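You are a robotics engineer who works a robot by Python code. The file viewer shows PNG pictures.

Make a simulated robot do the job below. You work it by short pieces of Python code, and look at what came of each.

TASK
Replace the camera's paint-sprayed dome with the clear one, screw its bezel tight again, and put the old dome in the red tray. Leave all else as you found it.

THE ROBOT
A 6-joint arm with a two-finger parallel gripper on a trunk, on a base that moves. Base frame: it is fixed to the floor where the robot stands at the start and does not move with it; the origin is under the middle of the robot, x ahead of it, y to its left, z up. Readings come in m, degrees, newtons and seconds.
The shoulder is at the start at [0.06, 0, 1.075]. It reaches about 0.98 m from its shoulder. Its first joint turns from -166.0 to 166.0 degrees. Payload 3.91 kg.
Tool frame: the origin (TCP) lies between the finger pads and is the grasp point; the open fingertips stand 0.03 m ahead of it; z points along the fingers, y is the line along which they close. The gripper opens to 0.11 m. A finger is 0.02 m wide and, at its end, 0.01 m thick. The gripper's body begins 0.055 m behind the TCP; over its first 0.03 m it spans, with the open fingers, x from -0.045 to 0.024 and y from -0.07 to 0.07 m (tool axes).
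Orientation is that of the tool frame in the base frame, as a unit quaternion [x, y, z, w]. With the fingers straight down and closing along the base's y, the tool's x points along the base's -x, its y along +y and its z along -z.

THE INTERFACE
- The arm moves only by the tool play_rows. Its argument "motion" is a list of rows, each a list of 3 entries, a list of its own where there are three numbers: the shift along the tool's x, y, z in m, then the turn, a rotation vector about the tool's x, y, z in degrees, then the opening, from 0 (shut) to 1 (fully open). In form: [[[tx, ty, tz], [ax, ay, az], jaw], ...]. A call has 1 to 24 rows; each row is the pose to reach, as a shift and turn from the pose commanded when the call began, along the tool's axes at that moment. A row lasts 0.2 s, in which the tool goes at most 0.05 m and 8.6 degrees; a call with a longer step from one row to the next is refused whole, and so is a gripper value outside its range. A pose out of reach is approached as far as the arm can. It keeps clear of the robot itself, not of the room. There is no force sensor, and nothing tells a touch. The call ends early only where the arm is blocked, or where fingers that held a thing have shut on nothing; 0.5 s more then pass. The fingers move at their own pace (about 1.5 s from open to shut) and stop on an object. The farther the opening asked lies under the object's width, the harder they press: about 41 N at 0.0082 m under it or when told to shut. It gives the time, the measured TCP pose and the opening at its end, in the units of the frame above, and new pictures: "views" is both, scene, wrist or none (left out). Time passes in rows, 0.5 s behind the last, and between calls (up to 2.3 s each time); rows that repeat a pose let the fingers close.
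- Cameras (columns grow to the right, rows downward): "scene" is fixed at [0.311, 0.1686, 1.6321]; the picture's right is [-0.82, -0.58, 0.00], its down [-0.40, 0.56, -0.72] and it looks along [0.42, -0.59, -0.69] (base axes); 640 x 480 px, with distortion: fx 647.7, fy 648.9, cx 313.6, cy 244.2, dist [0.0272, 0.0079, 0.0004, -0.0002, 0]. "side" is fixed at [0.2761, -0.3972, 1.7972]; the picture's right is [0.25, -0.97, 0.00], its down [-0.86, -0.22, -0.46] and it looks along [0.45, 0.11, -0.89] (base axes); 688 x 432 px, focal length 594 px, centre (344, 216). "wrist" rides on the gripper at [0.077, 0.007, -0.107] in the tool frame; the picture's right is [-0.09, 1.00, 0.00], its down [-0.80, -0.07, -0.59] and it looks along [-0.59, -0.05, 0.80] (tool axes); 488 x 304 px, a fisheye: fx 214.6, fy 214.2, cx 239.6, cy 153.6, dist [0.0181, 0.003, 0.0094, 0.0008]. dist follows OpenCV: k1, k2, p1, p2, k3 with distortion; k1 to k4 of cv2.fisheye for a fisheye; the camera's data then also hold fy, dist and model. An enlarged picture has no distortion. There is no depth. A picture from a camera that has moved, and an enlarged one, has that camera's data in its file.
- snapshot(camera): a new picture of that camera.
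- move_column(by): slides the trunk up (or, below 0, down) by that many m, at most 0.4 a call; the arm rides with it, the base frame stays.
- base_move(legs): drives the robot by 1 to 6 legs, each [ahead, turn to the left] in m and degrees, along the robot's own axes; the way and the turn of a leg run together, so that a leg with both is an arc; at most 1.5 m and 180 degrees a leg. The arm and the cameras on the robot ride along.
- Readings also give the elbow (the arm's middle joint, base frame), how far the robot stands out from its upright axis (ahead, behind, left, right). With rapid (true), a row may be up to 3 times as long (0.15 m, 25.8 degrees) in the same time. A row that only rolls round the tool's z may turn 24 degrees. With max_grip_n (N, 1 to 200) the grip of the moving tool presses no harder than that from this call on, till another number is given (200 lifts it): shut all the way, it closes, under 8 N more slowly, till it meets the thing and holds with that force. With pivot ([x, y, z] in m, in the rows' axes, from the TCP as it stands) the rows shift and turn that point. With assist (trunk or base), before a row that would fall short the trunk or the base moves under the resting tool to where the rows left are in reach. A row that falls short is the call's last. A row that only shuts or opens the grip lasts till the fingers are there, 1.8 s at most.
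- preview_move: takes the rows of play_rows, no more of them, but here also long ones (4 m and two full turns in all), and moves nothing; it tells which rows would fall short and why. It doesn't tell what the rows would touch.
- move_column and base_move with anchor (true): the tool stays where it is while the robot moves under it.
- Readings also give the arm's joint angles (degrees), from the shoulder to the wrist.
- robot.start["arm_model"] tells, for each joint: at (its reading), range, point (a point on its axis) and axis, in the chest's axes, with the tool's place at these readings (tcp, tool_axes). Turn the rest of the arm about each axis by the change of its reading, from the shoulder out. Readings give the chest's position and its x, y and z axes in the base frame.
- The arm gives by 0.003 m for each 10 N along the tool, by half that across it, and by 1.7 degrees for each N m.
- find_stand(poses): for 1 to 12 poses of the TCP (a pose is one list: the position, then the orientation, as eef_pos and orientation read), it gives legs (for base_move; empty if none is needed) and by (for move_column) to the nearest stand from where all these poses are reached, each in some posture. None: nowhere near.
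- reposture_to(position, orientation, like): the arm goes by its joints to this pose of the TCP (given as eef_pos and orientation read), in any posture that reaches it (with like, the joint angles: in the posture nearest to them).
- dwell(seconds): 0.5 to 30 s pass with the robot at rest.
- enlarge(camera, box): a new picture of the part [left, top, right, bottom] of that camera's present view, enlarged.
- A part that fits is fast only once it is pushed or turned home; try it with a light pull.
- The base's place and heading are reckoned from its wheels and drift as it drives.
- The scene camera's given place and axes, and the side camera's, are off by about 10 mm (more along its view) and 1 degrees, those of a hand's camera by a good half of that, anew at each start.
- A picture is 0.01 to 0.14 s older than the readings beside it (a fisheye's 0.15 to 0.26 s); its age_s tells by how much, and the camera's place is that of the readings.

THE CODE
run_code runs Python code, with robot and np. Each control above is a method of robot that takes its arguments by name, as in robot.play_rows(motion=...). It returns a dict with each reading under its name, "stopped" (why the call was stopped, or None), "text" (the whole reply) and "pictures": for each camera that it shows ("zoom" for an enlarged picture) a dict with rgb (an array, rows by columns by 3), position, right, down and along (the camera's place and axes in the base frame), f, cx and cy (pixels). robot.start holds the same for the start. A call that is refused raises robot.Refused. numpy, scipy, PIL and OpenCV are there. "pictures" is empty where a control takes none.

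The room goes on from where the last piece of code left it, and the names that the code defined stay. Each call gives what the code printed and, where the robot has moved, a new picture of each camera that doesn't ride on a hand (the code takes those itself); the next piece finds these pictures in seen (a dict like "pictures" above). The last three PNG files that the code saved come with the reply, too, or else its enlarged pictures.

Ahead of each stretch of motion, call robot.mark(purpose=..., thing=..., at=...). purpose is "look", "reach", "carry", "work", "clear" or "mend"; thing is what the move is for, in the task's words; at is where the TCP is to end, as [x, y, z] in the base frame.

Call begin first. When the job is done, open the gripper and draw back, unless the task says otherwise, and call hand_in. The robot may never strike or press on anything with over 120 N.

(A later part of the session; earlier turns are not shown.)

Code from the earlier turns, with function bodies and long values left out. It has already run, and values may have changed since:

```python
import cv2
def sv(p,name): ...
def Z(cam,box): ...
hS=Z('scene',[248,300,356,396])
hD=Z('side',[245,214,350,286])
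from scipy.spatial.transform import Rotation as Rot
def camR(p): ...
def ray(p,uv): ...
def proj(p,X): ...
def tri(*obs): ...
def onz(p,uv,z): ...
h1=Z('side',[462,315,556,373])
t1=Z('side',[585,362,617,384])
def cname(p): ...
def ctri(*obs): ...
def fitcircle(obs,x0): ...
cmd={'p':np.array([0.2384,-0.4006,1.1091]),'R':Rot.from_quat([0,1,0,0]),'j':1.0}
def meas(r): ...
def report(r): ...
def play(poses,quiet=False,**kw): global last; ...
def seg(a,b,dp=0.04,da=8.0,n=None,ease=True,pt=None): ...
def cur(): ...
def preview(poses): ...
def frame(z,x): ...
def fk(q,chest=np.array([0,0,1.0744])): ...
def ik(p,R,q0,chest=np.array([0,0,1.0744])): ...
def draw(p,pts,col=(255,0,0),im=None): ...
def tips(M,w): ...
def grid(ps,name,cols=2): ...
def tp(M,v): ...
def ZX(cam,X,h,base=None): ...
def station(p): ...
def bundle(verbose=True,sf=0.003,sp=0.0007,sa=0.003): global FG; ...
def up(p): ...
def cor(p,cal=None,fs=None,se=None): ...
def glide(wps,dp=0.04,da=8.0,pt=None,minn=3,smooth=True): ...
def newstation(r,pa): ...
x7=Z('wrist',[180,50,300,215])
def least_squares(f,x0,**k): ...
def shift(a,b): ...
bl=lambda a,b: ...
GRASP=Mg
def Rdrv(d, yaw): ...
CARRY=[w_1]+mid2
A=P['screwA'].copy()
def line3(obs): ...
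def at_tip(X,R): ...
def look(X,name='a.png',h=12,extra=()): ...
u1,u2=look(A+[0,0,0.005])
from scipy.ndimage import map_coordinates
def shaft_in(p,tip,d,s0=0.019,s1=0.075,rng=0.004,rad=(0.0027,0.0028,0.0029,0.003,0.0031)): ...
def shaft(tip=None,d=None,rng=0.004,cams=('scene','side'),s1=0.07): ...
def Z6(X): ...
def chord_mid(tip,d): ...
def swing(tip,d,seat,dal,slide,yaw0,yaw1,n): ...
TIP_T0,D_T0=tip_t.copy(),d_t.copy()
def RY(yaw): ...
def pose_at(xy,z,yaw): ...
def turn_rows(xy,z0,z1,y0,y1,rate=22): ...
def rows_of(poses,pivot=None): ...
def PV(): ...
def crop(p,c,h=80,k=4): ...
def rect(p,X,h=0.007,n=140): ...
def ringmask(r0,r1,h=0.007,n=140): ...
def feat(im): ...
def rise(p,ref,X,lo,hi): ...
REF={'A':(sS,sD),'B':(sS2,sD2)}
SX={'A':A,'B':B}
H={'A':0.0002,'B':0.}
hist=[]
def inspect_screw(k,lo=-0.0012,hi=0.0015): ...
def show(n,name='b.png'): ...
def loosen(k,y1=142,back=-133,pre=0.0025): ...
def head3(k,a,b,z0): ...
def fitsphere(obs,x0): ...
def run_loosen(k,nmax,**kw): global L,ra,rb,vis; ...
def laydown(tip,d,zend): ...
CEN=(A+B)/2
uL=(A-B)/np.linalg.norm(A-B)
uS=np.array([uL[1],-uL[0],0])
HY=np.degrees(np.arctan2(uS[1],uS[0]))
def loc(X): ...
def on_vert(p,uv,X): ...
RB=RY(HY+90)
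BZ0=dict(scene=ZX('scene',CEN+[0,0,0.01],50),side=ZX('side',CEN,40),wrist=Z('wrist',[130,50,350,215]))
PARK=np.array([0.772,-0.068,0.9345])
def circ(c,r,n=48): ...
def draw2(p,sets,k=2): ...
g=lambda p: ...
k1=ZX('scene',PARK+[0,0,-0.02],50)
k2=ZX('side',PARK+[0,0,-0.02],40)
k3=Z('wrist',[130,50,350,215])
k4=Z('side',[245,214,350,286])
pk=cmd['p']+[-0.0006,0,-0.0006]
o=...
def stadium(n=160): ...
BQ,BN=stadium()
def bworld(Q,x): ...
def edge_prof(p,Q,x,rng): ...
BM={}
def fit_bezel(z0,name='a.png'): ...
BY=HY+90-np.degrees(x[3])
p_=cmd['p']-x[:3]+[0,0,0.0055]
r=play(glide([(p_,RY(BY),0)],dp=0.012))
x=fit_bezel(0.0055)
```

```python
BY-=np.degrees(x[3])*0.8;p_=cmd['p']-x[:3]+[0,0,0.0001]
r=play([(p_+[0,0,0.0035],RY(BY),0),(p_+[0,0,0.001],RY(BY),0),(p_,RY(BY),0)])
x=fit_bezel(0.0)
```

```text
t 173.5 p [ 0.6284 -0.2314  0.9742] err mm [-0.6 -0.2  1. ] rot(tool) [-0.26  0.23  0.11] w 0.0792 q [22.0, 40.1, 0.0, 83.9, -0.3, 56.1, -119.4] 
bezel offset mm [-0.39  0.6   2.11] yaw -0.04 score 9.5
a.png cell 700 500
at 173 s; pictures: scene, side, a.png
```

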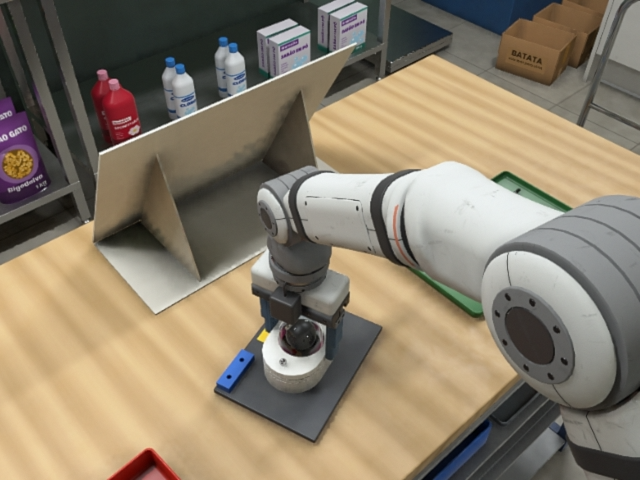

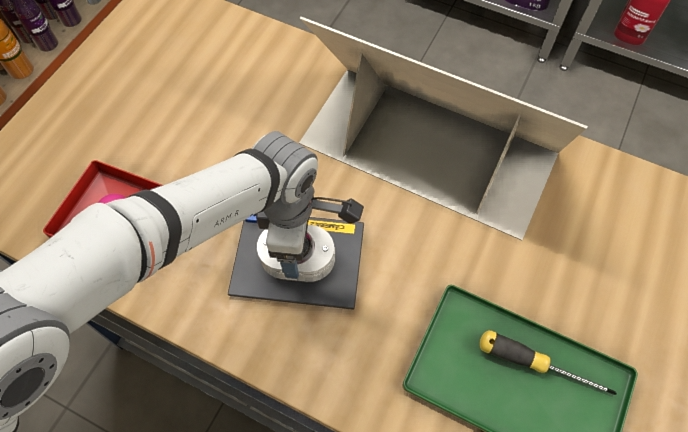

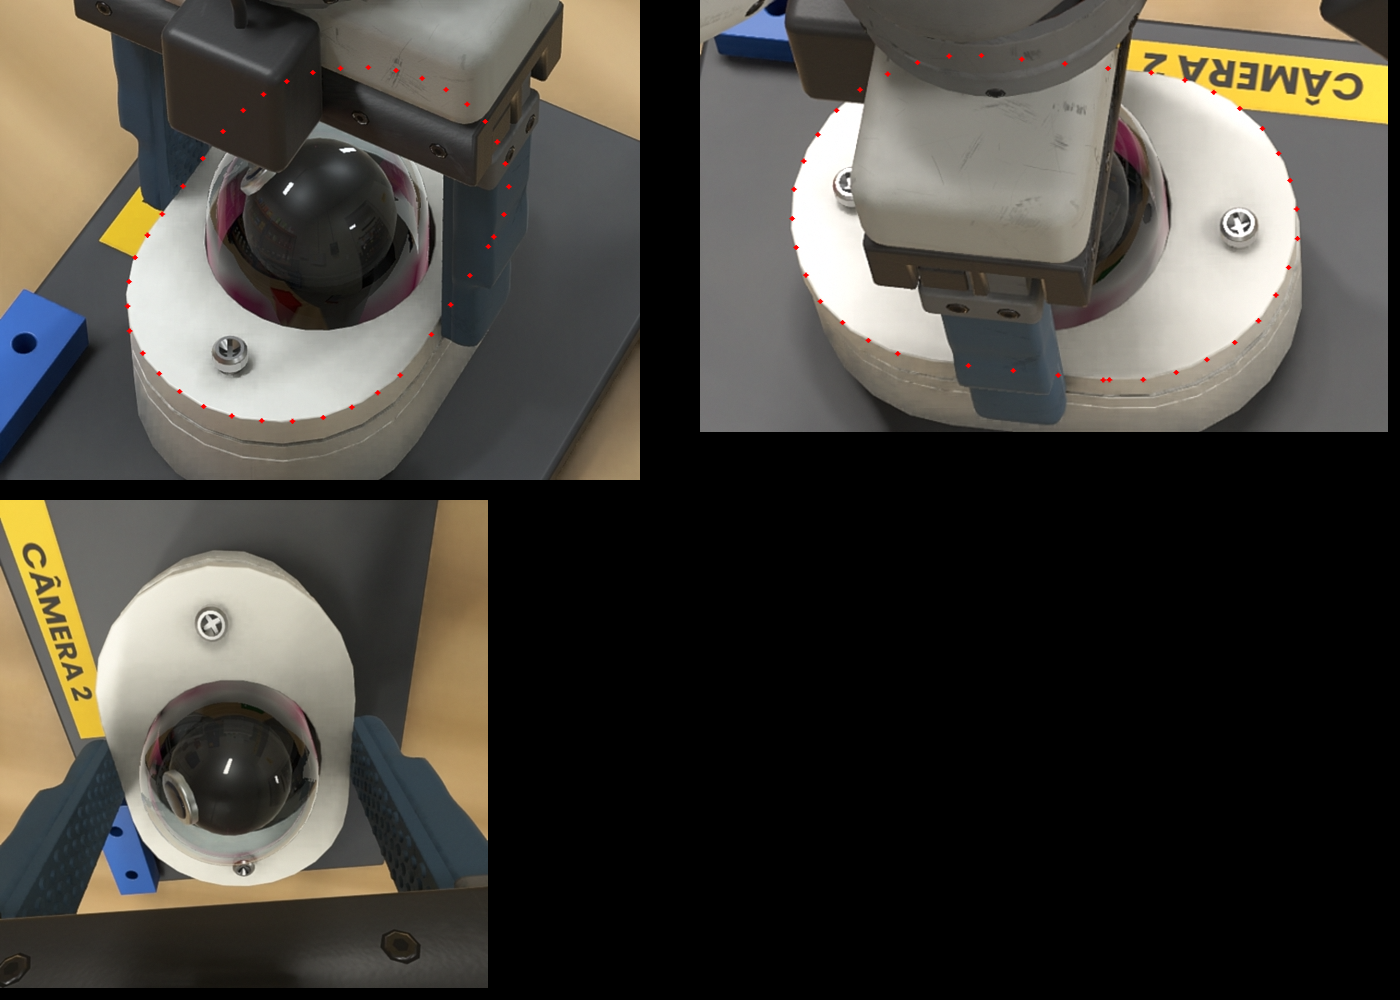

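```python
p_=cmd['p']+[0.0003,-0.0005,-0.0018]
r=play([(p_+[0,0,0.001],RY(BY),0),(p_,RY(BY),0)])
x=fit_bezel(0.0)
```

```text
t 174.1 p [ 0.6299 -0.2325  0.9743] err mm [ 0.6 -0.8  2.9] rot(tool) [-0.26  0.23  0.11] w 0.0792 q [22.1, 40.5, 0.0, 83.6, -0.3, 56.0, -119.4] 
bezel offset mm [ 0.87 -0.39  0.39] yaw -0.0 score 9.5
a.png cell 700 500
at 174 s; pictures: scene, side, a.png
```

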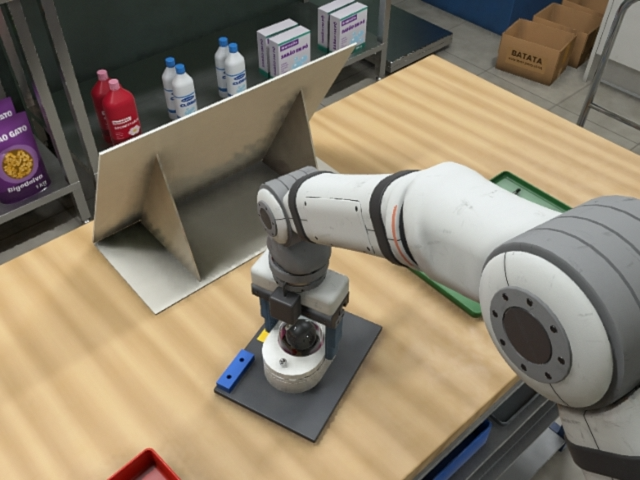

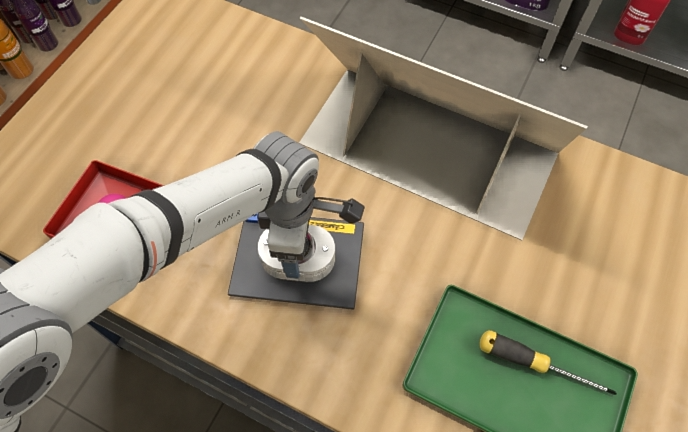

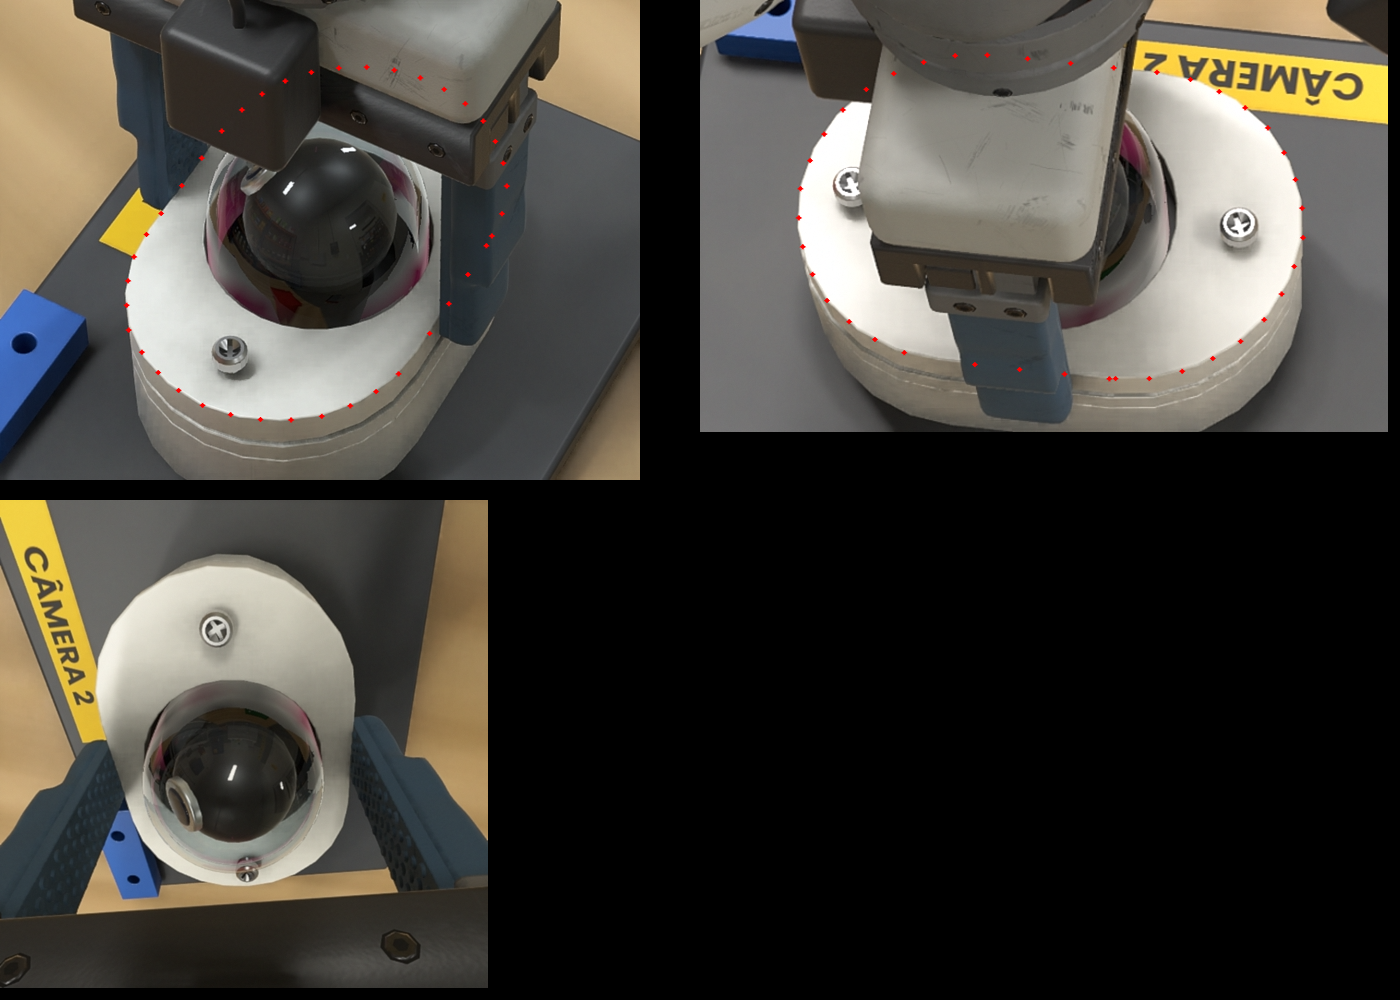

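```python
p_=cmd['p']+[-0.0006,0.00025,-0.0001]
r=play([(p_,RY(BY),0)])
x=fit_bezel(0.0)
def head1(k,cam,z=0.004):
    p=ZX(cam,SX[k]+[0,0,0.005],12);ref=REF[k][0 if cam=='scene' else 1]
    m=ringmask(0.0029,0.0047,n=70);t=feat(rect(ref,SX[k],n=70))[m];t=(t-t.mean())/np.linalg.norm(t-t.mean());best=(-1,)
    big=feat(rect(p,SX[k]+[0,0,z],h=0.007*89/69,n=90))
    S_=np.zeros((21,21))
    for i in range(21):
        for j in range(21):
            v=big[i:i+70,j:j+70][m];v=v-v.mean();S_[i,j]=t@v/np.linalg.norm(v)
    i,j=np.unravel_index(S_.argmax(),S_.shape)
    return np.round(-np.array([i-10,j-10])*14/69,2),round(S_.max(),2)
print(head1('A','scene'),head1('B','side'))
```

```text
t 174.5 p [ 0.63   -0.2303  0.9736] err mm [1.3 1.1 2.3] rot(tool) [-0.17  0.15  0.11] w 0.0792 q [22.1, 40.4, 0.0, 83.8, -0.2, 55.9, -119.4] 
bezel offset mm [0.45 0.33 0.24] yaw -0.02 score 9.5
a.png cell 700 500
(array([0., 0.]), np.float64(0.84)) (array([0., 0.]), np.float64(0.97))
at 175 s; pictures: scene, side, a.png
```

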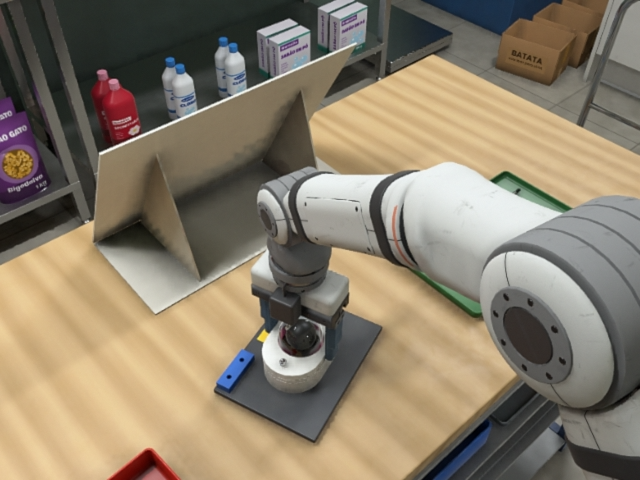

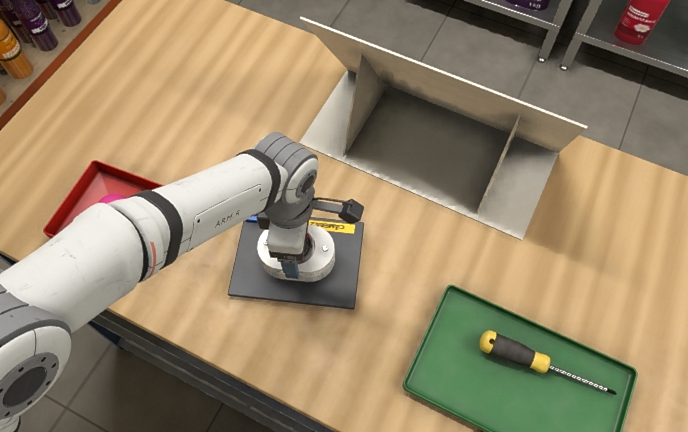

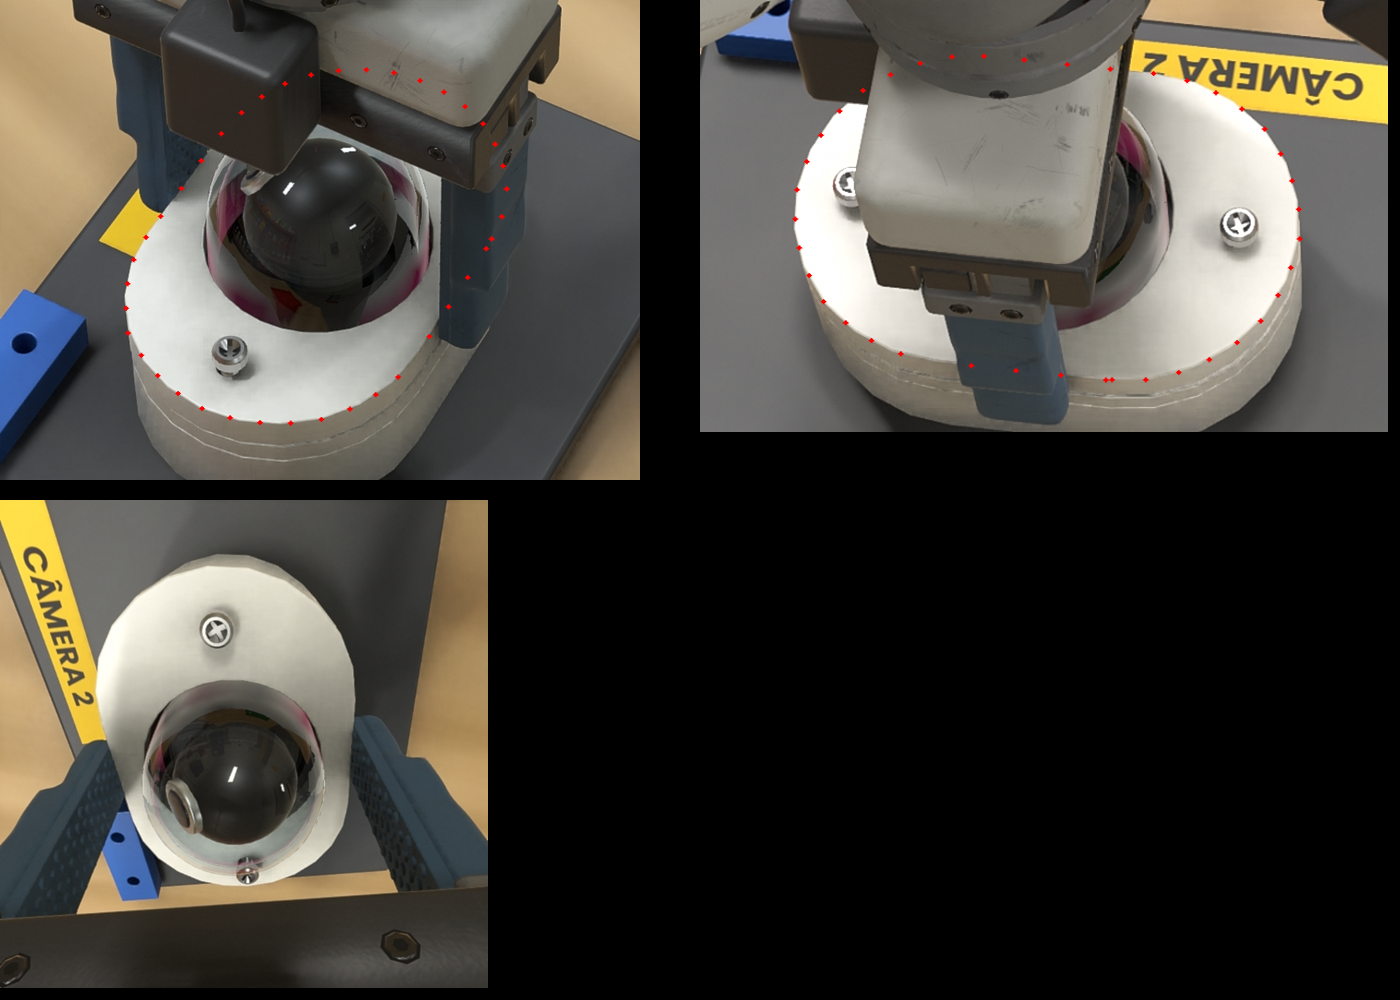

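```python
h2=Z('side',[470,322,564,380]);t3=Z('side',[598,378,630,400]);grid([h2,t3],'a.png')
```

```text
a.png cell 700 500
at 175 s; pictures: a.png
```

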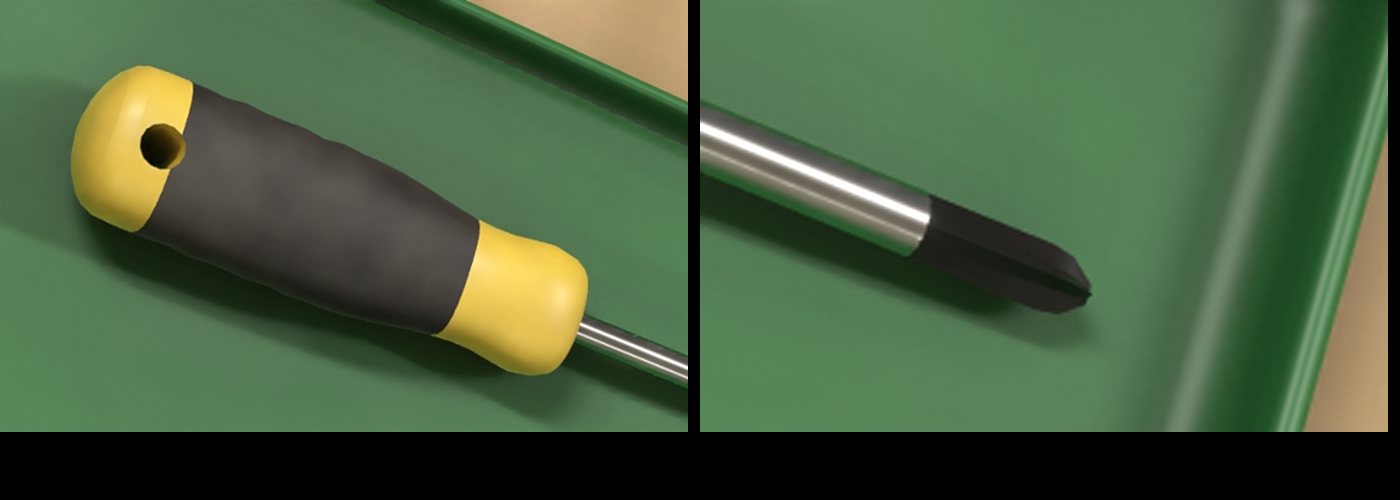

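```python
mo=(onz(cor(h1),(185,89),0.92)+onz(cor(h1),(140,250),0.92))/2;to=onz(cor(t1),(484,271),0.911)
mn=(onz(cor(h2),(192,81),0.92)+onz(cor(h2),(135,232),0.92))/2;tn=onz(cor(t3),(391,294),0.911)
dth=np.arctan2(*(tn-mn)[1::-1])-np.arctan2(*(to-mo)[1::-1]);Rd=Rot.from_euler('z',dth)
print(mo,to,mn,tn,np.degrees(dth),np.linalg.norm(tn-mn),np.linalg.norm(to-mo))
G2=(mn+Rd.apply(GRASP[0]-mo),Rd*GRASP[1]);print(G2[0])
robot.mark(purpose='clear',thing='bezel',at=[float(v) for v in cmd['p']])
r=play([(cmd['p'],cmd['R'],0.87)])
pe=G2[0]+[0,0.004,0.016]
o=glide([(cmd['p']+[0,0,0.068],cmd['R'],0.87),(np.array([0.615,-0.31,1.045]),cmd['R'],0.8),(G2[0]+[0.003,0.03,0.075],G2[1],0.47),(pe,G2[1],0.47)],dp=0.037)
robot.mark(purpose='reach',thing='screwdriver',at=[float(v) for v in G2[0]])
r=play(o,views='wrist',max_grip_n=200);w18,M18,W18=newstation(r,o)
x=fit_bezel(0.0,'b.png')
for k in 'AB': H[k]=0.004;inspect_screw(k);print(head3(k,*hist[-1][2:],0.004))
show(2,'c.png')
x8=Z('wrist',[180,50,300,215]);grid([x8,x7,ZX('side',tp(M18,[0,0,0.02]),28)],'a.png')
```

```text
[ 0.5673 -0.5381  0.92  ] [ 0.5568 -0.7252  0.911 ] [ 0.5623 -0.5509  0.92  ] [ 0.5339 -0.7363  0.911 ] -5.485889641823092 0.1877405938250857 0.18759484974908883
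[ 0.5608 -0.5565  0.9342]
t 175.1 p [ 0.629  -0.2318  0.9724] err mm [ 0.3 -0.4  1.1] rot(tool) [-0.17  0.15  0.11] w 0.0961 q [22.1, 40.3, 0.0, 84.0, -0.2, 55.8, -119.5] 
t 178.4 p [ 0.5619 -0.5523  0.952 ] err mm [1.1 0.2 1.8] rot(tool) [ 0.07  0.2  -0.08] w 0.0526 q [38.1, 53.3, 0.0, 72.8, -59.6, 45.8, -78.8] 
bezel offset mm [0.34 0.45 0.07] yaw 0.02 score 15.1
b.png cell 700 500
A turned 2010 rise mm 4.05 0.76 4.0 0.99
(array([-0.0029, -0.0069,  4.0179]), np.float64(0.8733255863189697))
B turned 1918 rise mm 4.0 0.9 3.95 0.98
(array([-0.0172, -0.0039,  4.0021]), np.float64(0.9396856427192688))
c.png cell 400 400
a.png cell 700 500
at 178 s; pictures: scene, side, b.png, c.png, a.png
```

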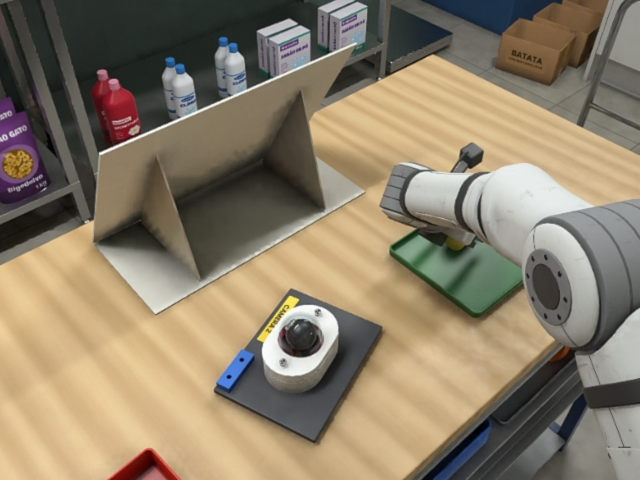

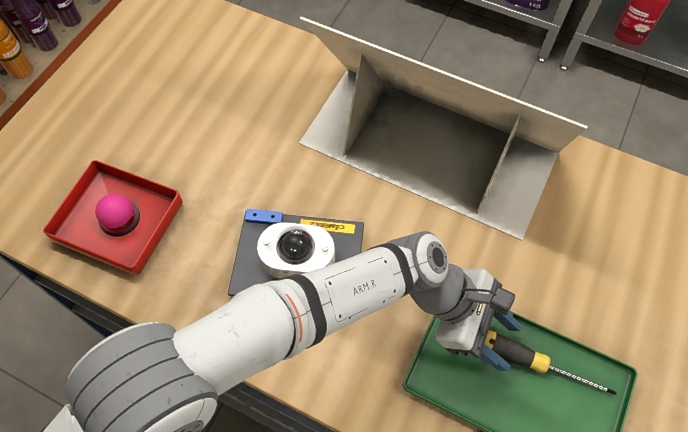

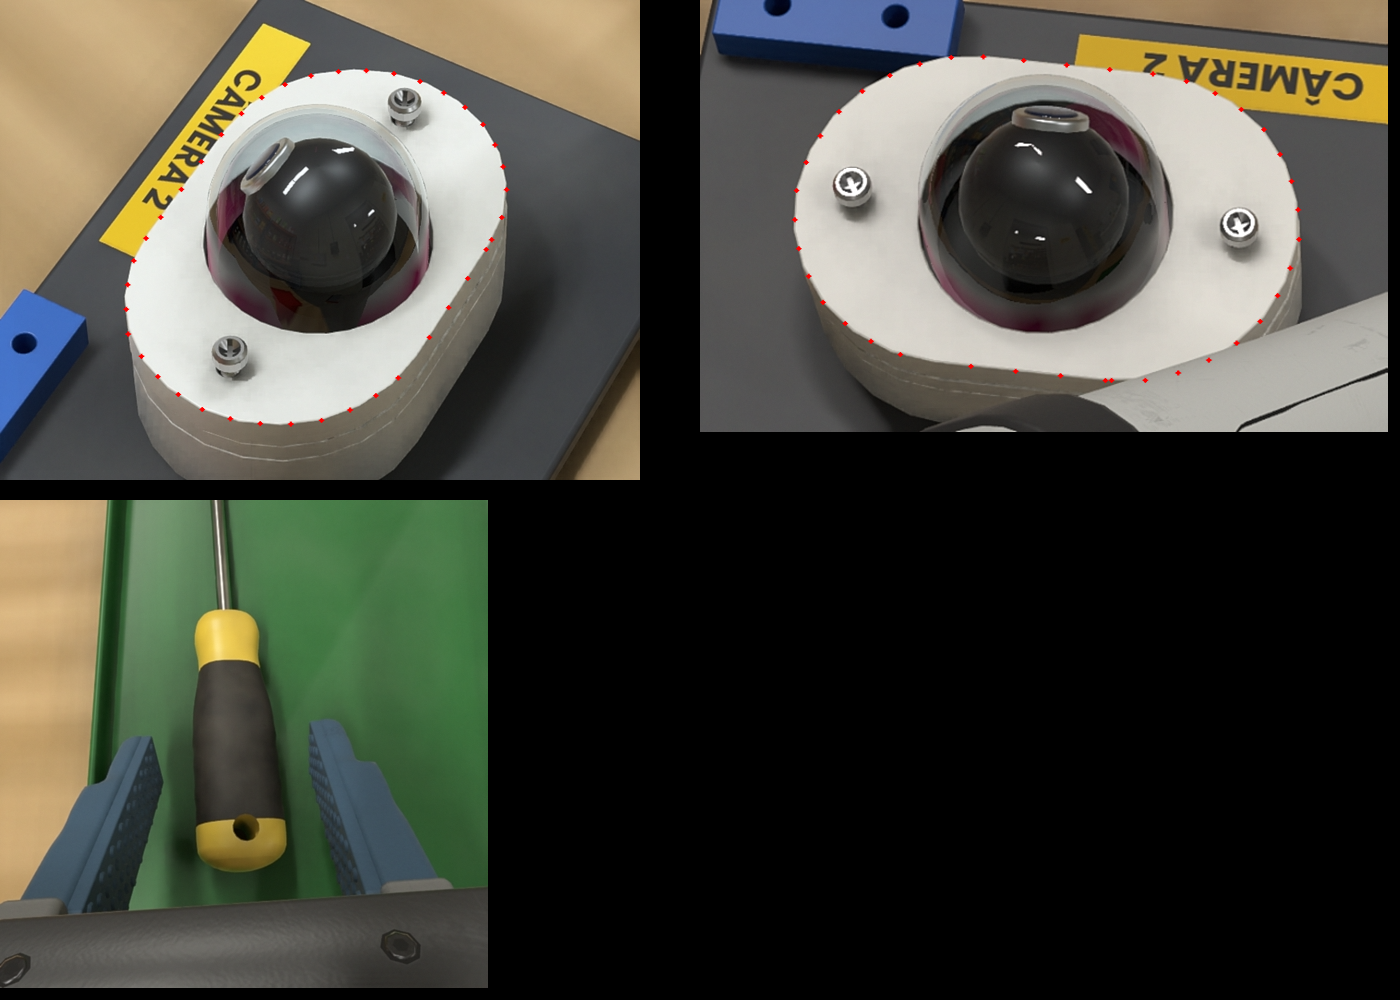

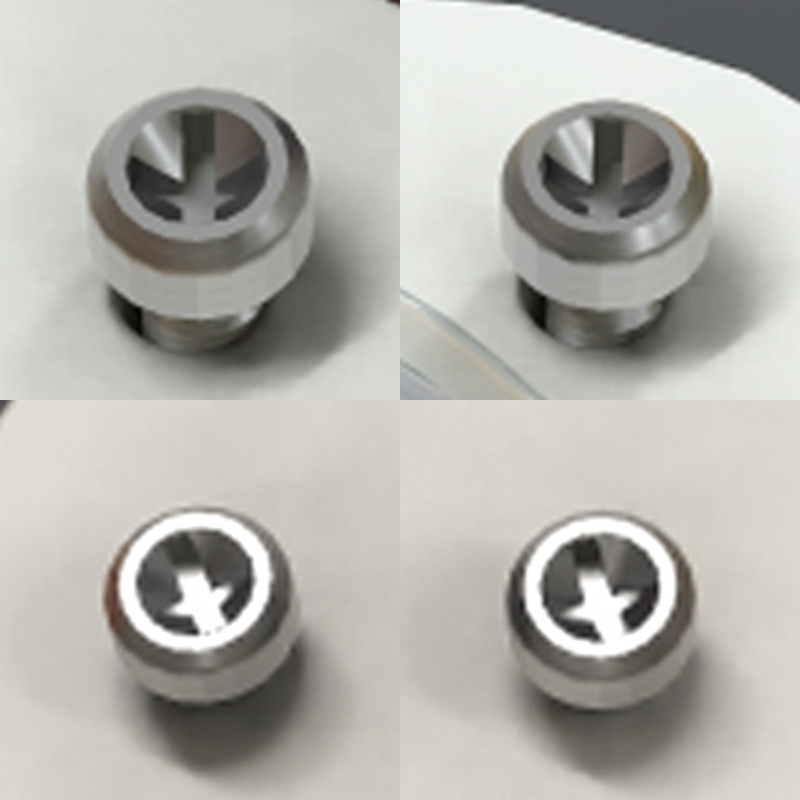

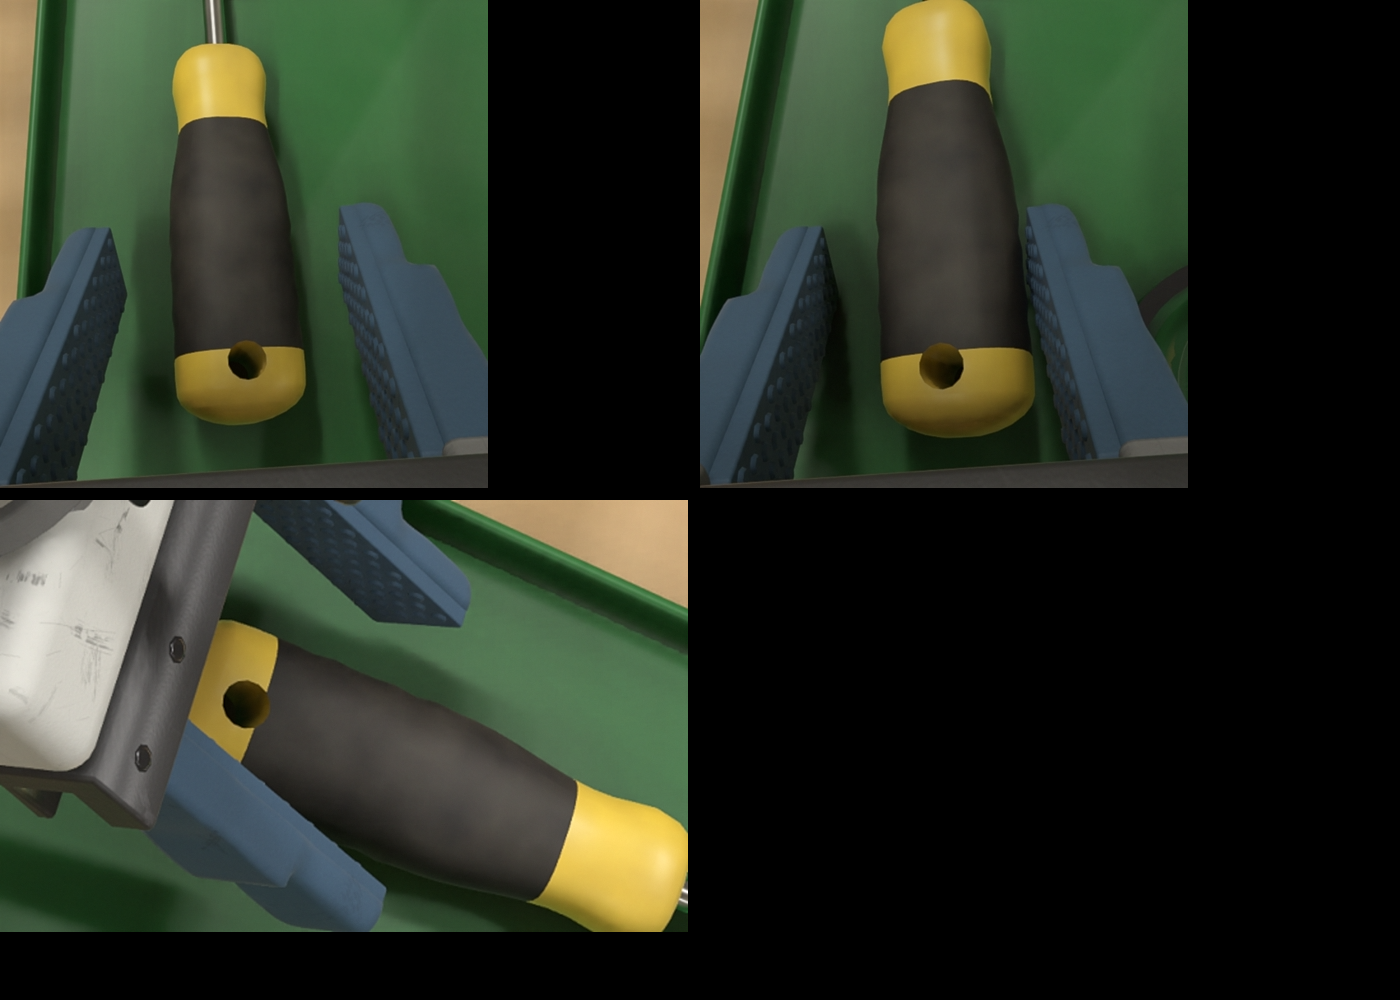

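```python
pg2=G2[0]+[-0.0005,0,-0.0005]
o=glide([(pg2,G2[1],0.42)],dp=0.012);r=play(o+[(pg2,G2[1],0)])
if 0.031<r['width']<0.035:
    tip_t,d_t=TIP_T0.copy(),D_T0.copy();tip_t[1]=-0.0015;d_t[1]=-0.008
    Rh=Rdrv(d_t,-28);ph=at_tip(A+[0,0,0.014],Rh)[0]
    o=glide([(pg2+[0,0.003,0.07],G2[1],0)]+CARRY[1:]+[(ph+[0,0,0.055],Rh,0),(ph,Rh,0)],dp=0.036)
    robot.mark(purpose='carry',thing='screwdriver',at=[float(v) for v in ph])
    r=play(o,views='wrist')
    L,vis=shaft(rng=0.006);u7,u8=look(A+[0,0,0.01],h=14,extra=vis)
    print((L(0.968)-A)*1000)
```

```text
t 179.7 p [ 0.5619 -0.5564  0.9366] err mm [1.6 0.1 2.9] rot(tool) [-0.03  0.31 -0.02] w 0.0323 q [38.3, 54.9, 0.0, 72.3, -60.6, 45.2, -77.7] 
t 184.5 p [ 0.6128 -0.1794  1.1543] err mm [ 2.2 -1.3  2. ] rot(tool) [ 0.16  0.13 -0.1 ] w 0.0323 q [15.0, 10.3, 0.0, 109.9, -24.0, 20.6, 32.5] 
shaft tip [ 0.6281 -0.1846  0.968 ] vs cmd mm [4.65 0.38 0.  ] tilt [-0.41 -0.38] [(20.3, 0.0031), (11.8, 0.0031)]
a.png cell 700 500
[ 4.6477  0.3823 13.9709]
at 185 s; pictures: scene, side, a.png
```

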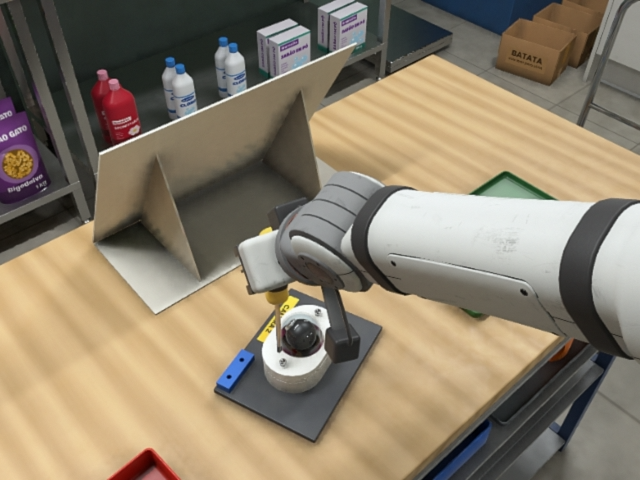

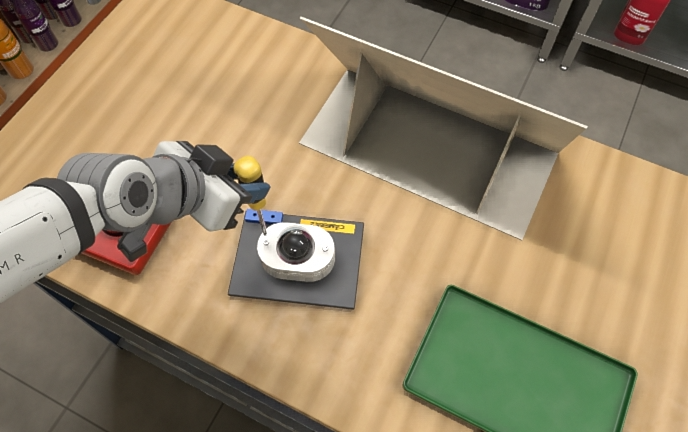

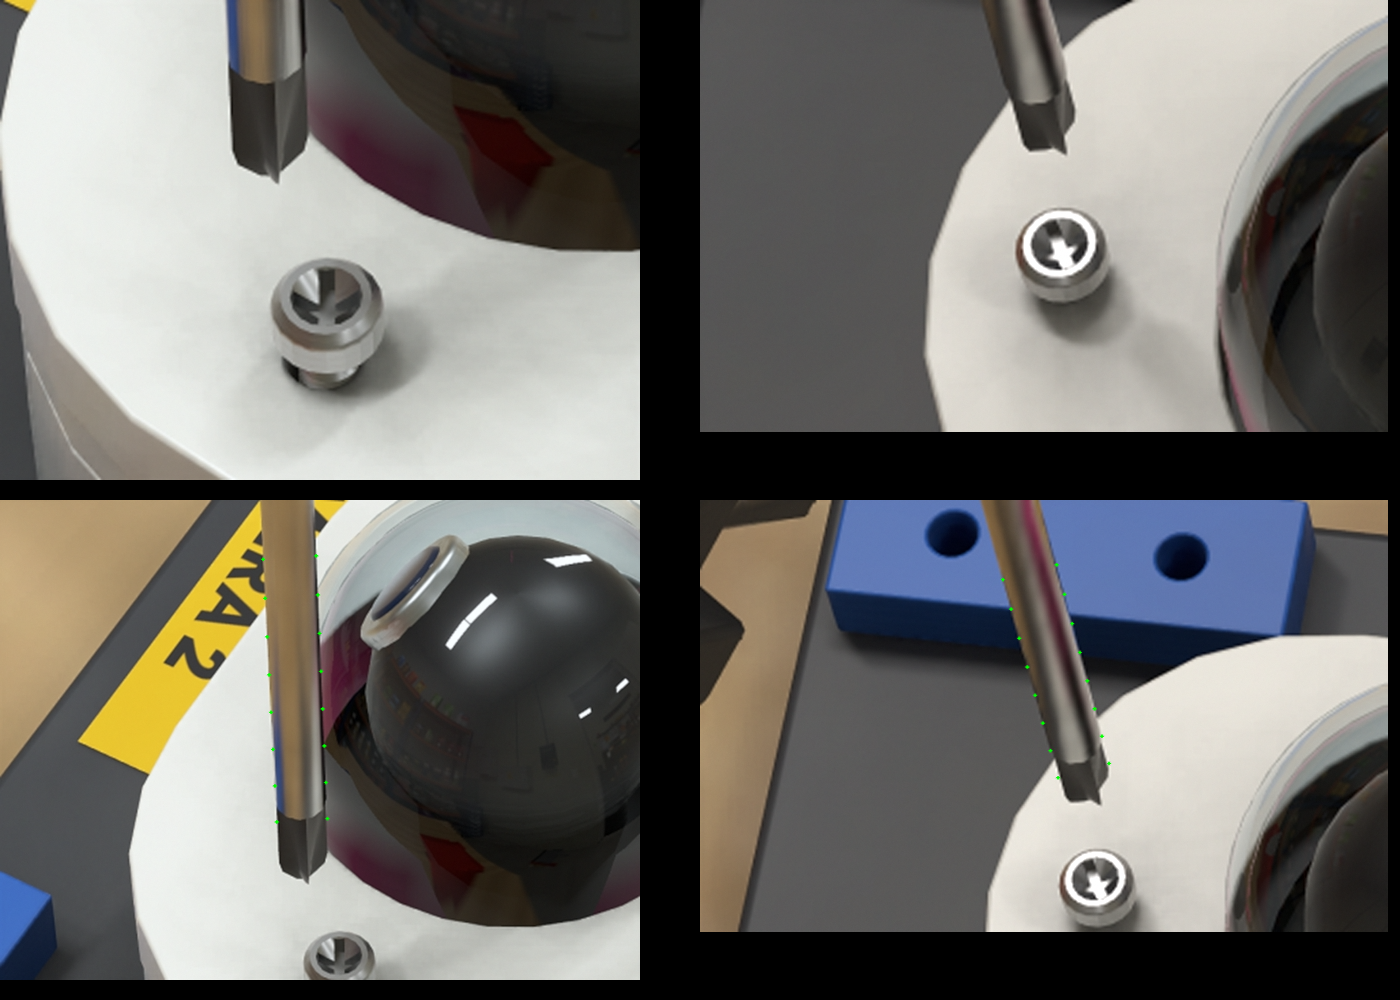

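```python
def z_on_line(p,uv,L):
    zs=np.linspace(0.94,1.0,601);pr_=proj(cor(p),np.array([L(z) for z in zs]));return zs[np.argmin(np.abs(pr_[:,1]-uv[1]))]
print(z_on_line(u7,(273,177),L),z_on_line(u7,(267,83),L),'ref',z_on_line(u1,(320,167),lambda z:np.array([0.6251,-0.1849,z])))
Mx=meas(r);zt=z_on_line(u7,(267,83),L)-z_on_line(u1,(320,167),lambda z:np.array([0.6251,-0.1849,z]))+0.956
print(zt,'tip (meas frame)',Mx[1].inv().apply(L(zt)-Mx[0]),'handle',Mx[1].inv().apply(L(zt+0.168)-Mx[0]))
cmd['p']=cmd['p']+[0.0004,0,0.001]
tip_t=cmd['R'].inv().apply(L(zt)-cmd['p']-[0.0006,-0.0003,0.0003]);print(tip_t)
tg=at_tip(A+[0,0,0.006],Rh)
robot.mark(purpose='reach',thing='bezel screw',at=[float(v) for v in tg[0]])
r=play(glide([tg],dp=0.01))
L,vis=shaft();u7,u8=look(A+[0,0,0.005],extra=vis);print((L(0.96)-A)*1000)
```

```text
0.9712 0.9836 ref 0.9682999999999999
0.9713 tip (meas frame) [0.1091 0.0017 0.1478] handle [-0.0016  0.001   0.0214]
[0.1079 0.0008 0.148 ]
t 185.8 p [ 0.6083 -0.1766  1.1432] err mm [1.3 2.2 0.8] rot(tool) [ 0.05  0.15 -0.07] w 0.0323 q [15.1, 10.3, 0.0, 111.8, -26.1, 19.0, 34.7] 
shaft tip [ 0.6228 -0.1837  0.96  ] vs cmd mm [-0.69  1.28  0.  ] tilt [-0.39 -0.24] [(16.4, 0.0029), (13.4, 0.0031)]
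a.png cell 700 500
[-0.6877  1.2795  5.9709]
at 186 s; pictures: scene, side, a.png
```

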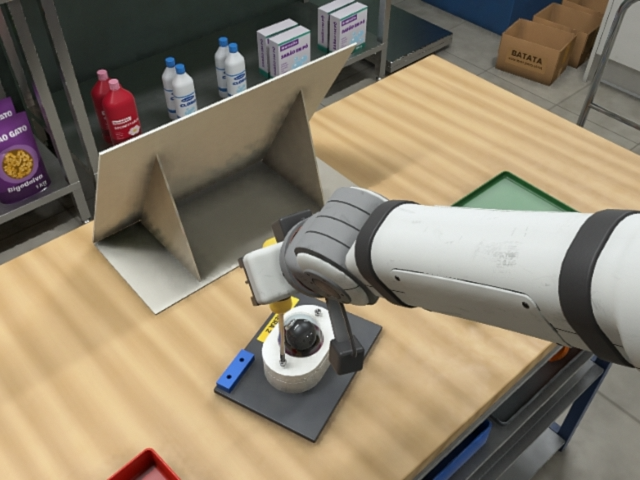

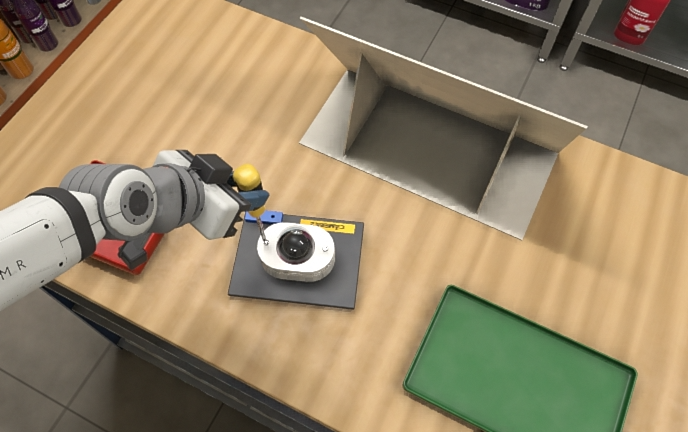

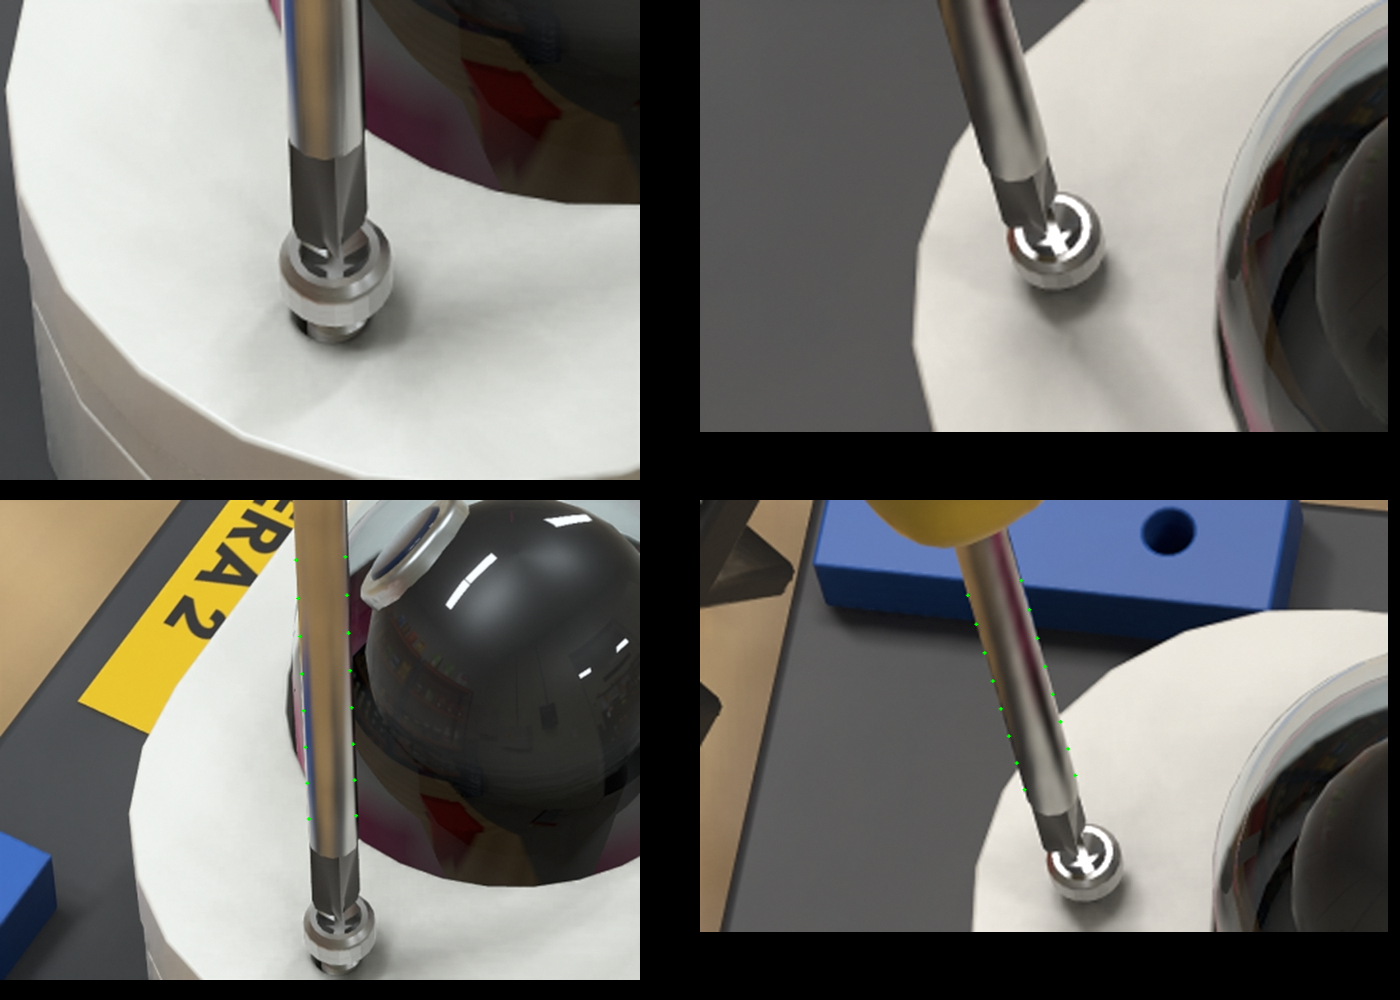

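```python
XA=A+[0.0005,-0.0009,0]
d_t=np.array([0.656,0.003,0.755]);d_t/=np.linalg.norm(d_t)
o=[at_tip(XA+[0,0,0.0052],Rdrv(d_t,-31)),at_tip(XA+[0,0,0.002],Rdrv(d_t,-33)),at_tip(XA+[0,0,-0.0005],Rdrv(d_t,-33))]
robot.mark(purpose='work',thing='bezel screw',at=[float(v) for v in o[-1][0]])
r=play(o)
L,vis=shaft();u7,u8=look(A+[0,0,0.005]);print((L(0.957)-A)*1000)
```

```text
t 186.8 p [ 0.6107 -0.177   1.1377] err mm [-0.1  0.5  1.7] rot(tool) [ 0.11 -0.01 -0.04] w 0.0323 q [13.2, 11.7, 0.0, 110.6, -36.2, 22.6, 49.2] 
shaft tip [ 0.6237 -0.1847  0.9535] vs cmd mm [-0.26  1.14  0.  ] tilt [ 0.22 -0.26] [(14.6, 0.0029), (14.2, 0.0031)]
a.png cell 700 500
[0.2559 0.2249 2.9709]
at 187 s; pictures: scene, side, a.png
```

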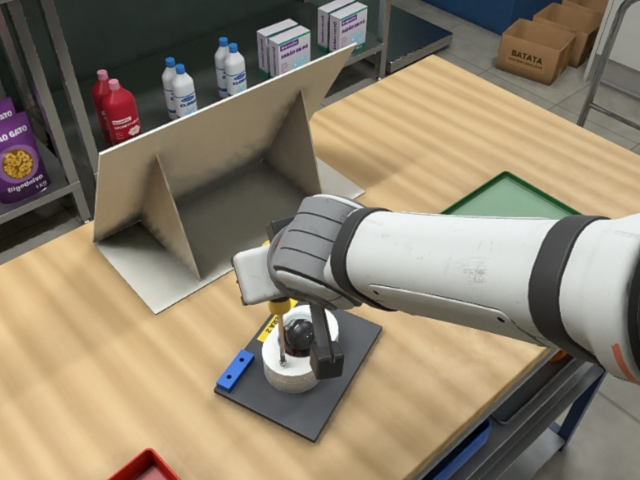

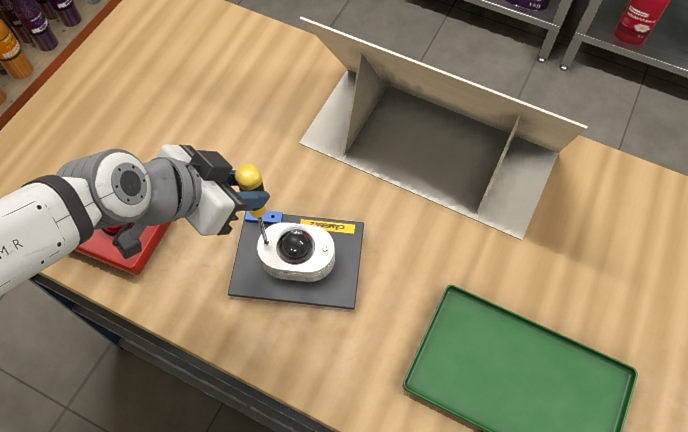

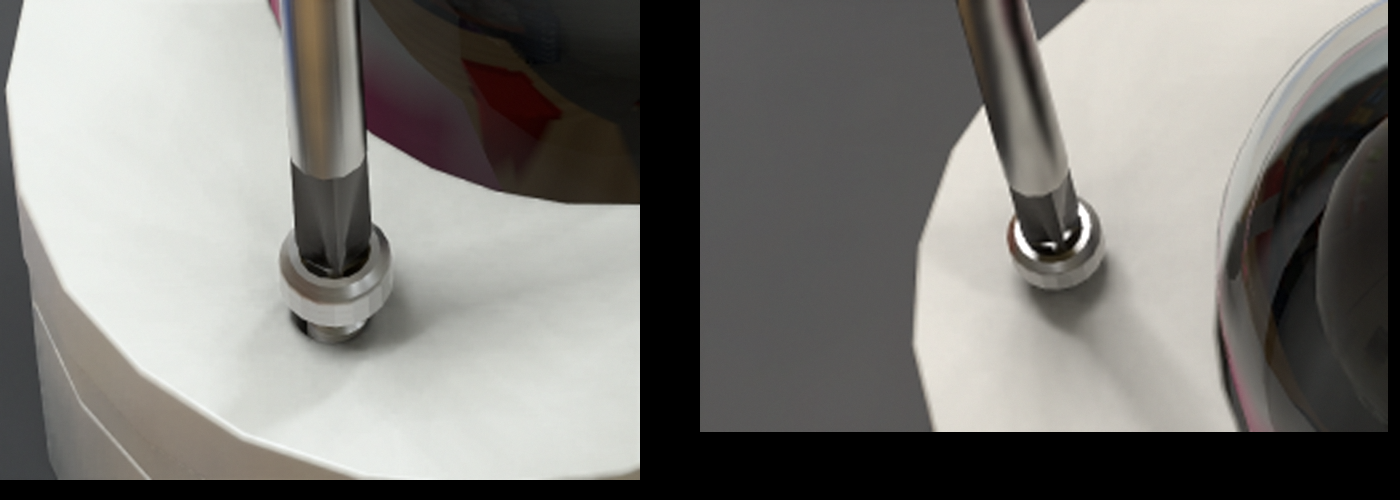

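```python
seat=XA+[0,0,-0.0005]
o,t_,d_=swing(tip_t,d_t,seat,-26,0.005,-33,-36,7);print(t_,d_)
robot.mark(purpose='work',thing='screwdriver',at=[float(x) for x in o[-1][0]])
r=play([cur()]*2+o,max_grip_n=4,views='wrist')
tip_t,d_t=t_,d_
L,vis=shaft()
def inhand(r,L,zt):
    Mx=meas(r);a=Mx[1].inv().apply(L(zt)-Mx[0]);b=Mx[1].inv().apply(L(zt+0.172)-Mx[0]);print('tip',a,'handle',b,'model',tip_t,tip_t-0.172*d_t);return a,b
inhand(r,L,0.9545)
u3,u4=look(A+[0,0,0.005],extra=[ZX('wrist',tp(cur(),[0,0,0.04]),75,r['pictures']['wrist']),ZX('scene',tp(cur(),[0,0,0.04]),50)])
```

```text
[0.0385 0.0008 0.1792] [0.2586 0.003  0.966 ]
t 188.9 p [ 0.6161 -0.1795  1.1387] err mm [-0.4  1.1  2.1] rot(tool) [ 0.01 -0.43 -0.01] w 0.0337 q [16.0, 20.5, 0.0, 90.8, -6.6, 54.5, 23.1] 
shaft tip [ 0.6236 -0.1847  0.9535] vs cmd mm [-0.38  1.14  0.  ] tilt [ 0.55 -0.46] [(14.1, 0.0029), (14.4, 0.0031)]
tip [0.0402 0.0008 0.18  ] handle [-0.0076  0.0001  0.0148] model [0.0385 0.0008 0.1792] [-0.006   0.0003  0.0131]
a.png cell 700 500
at 189 s; pictures: scene, side, a.png
```

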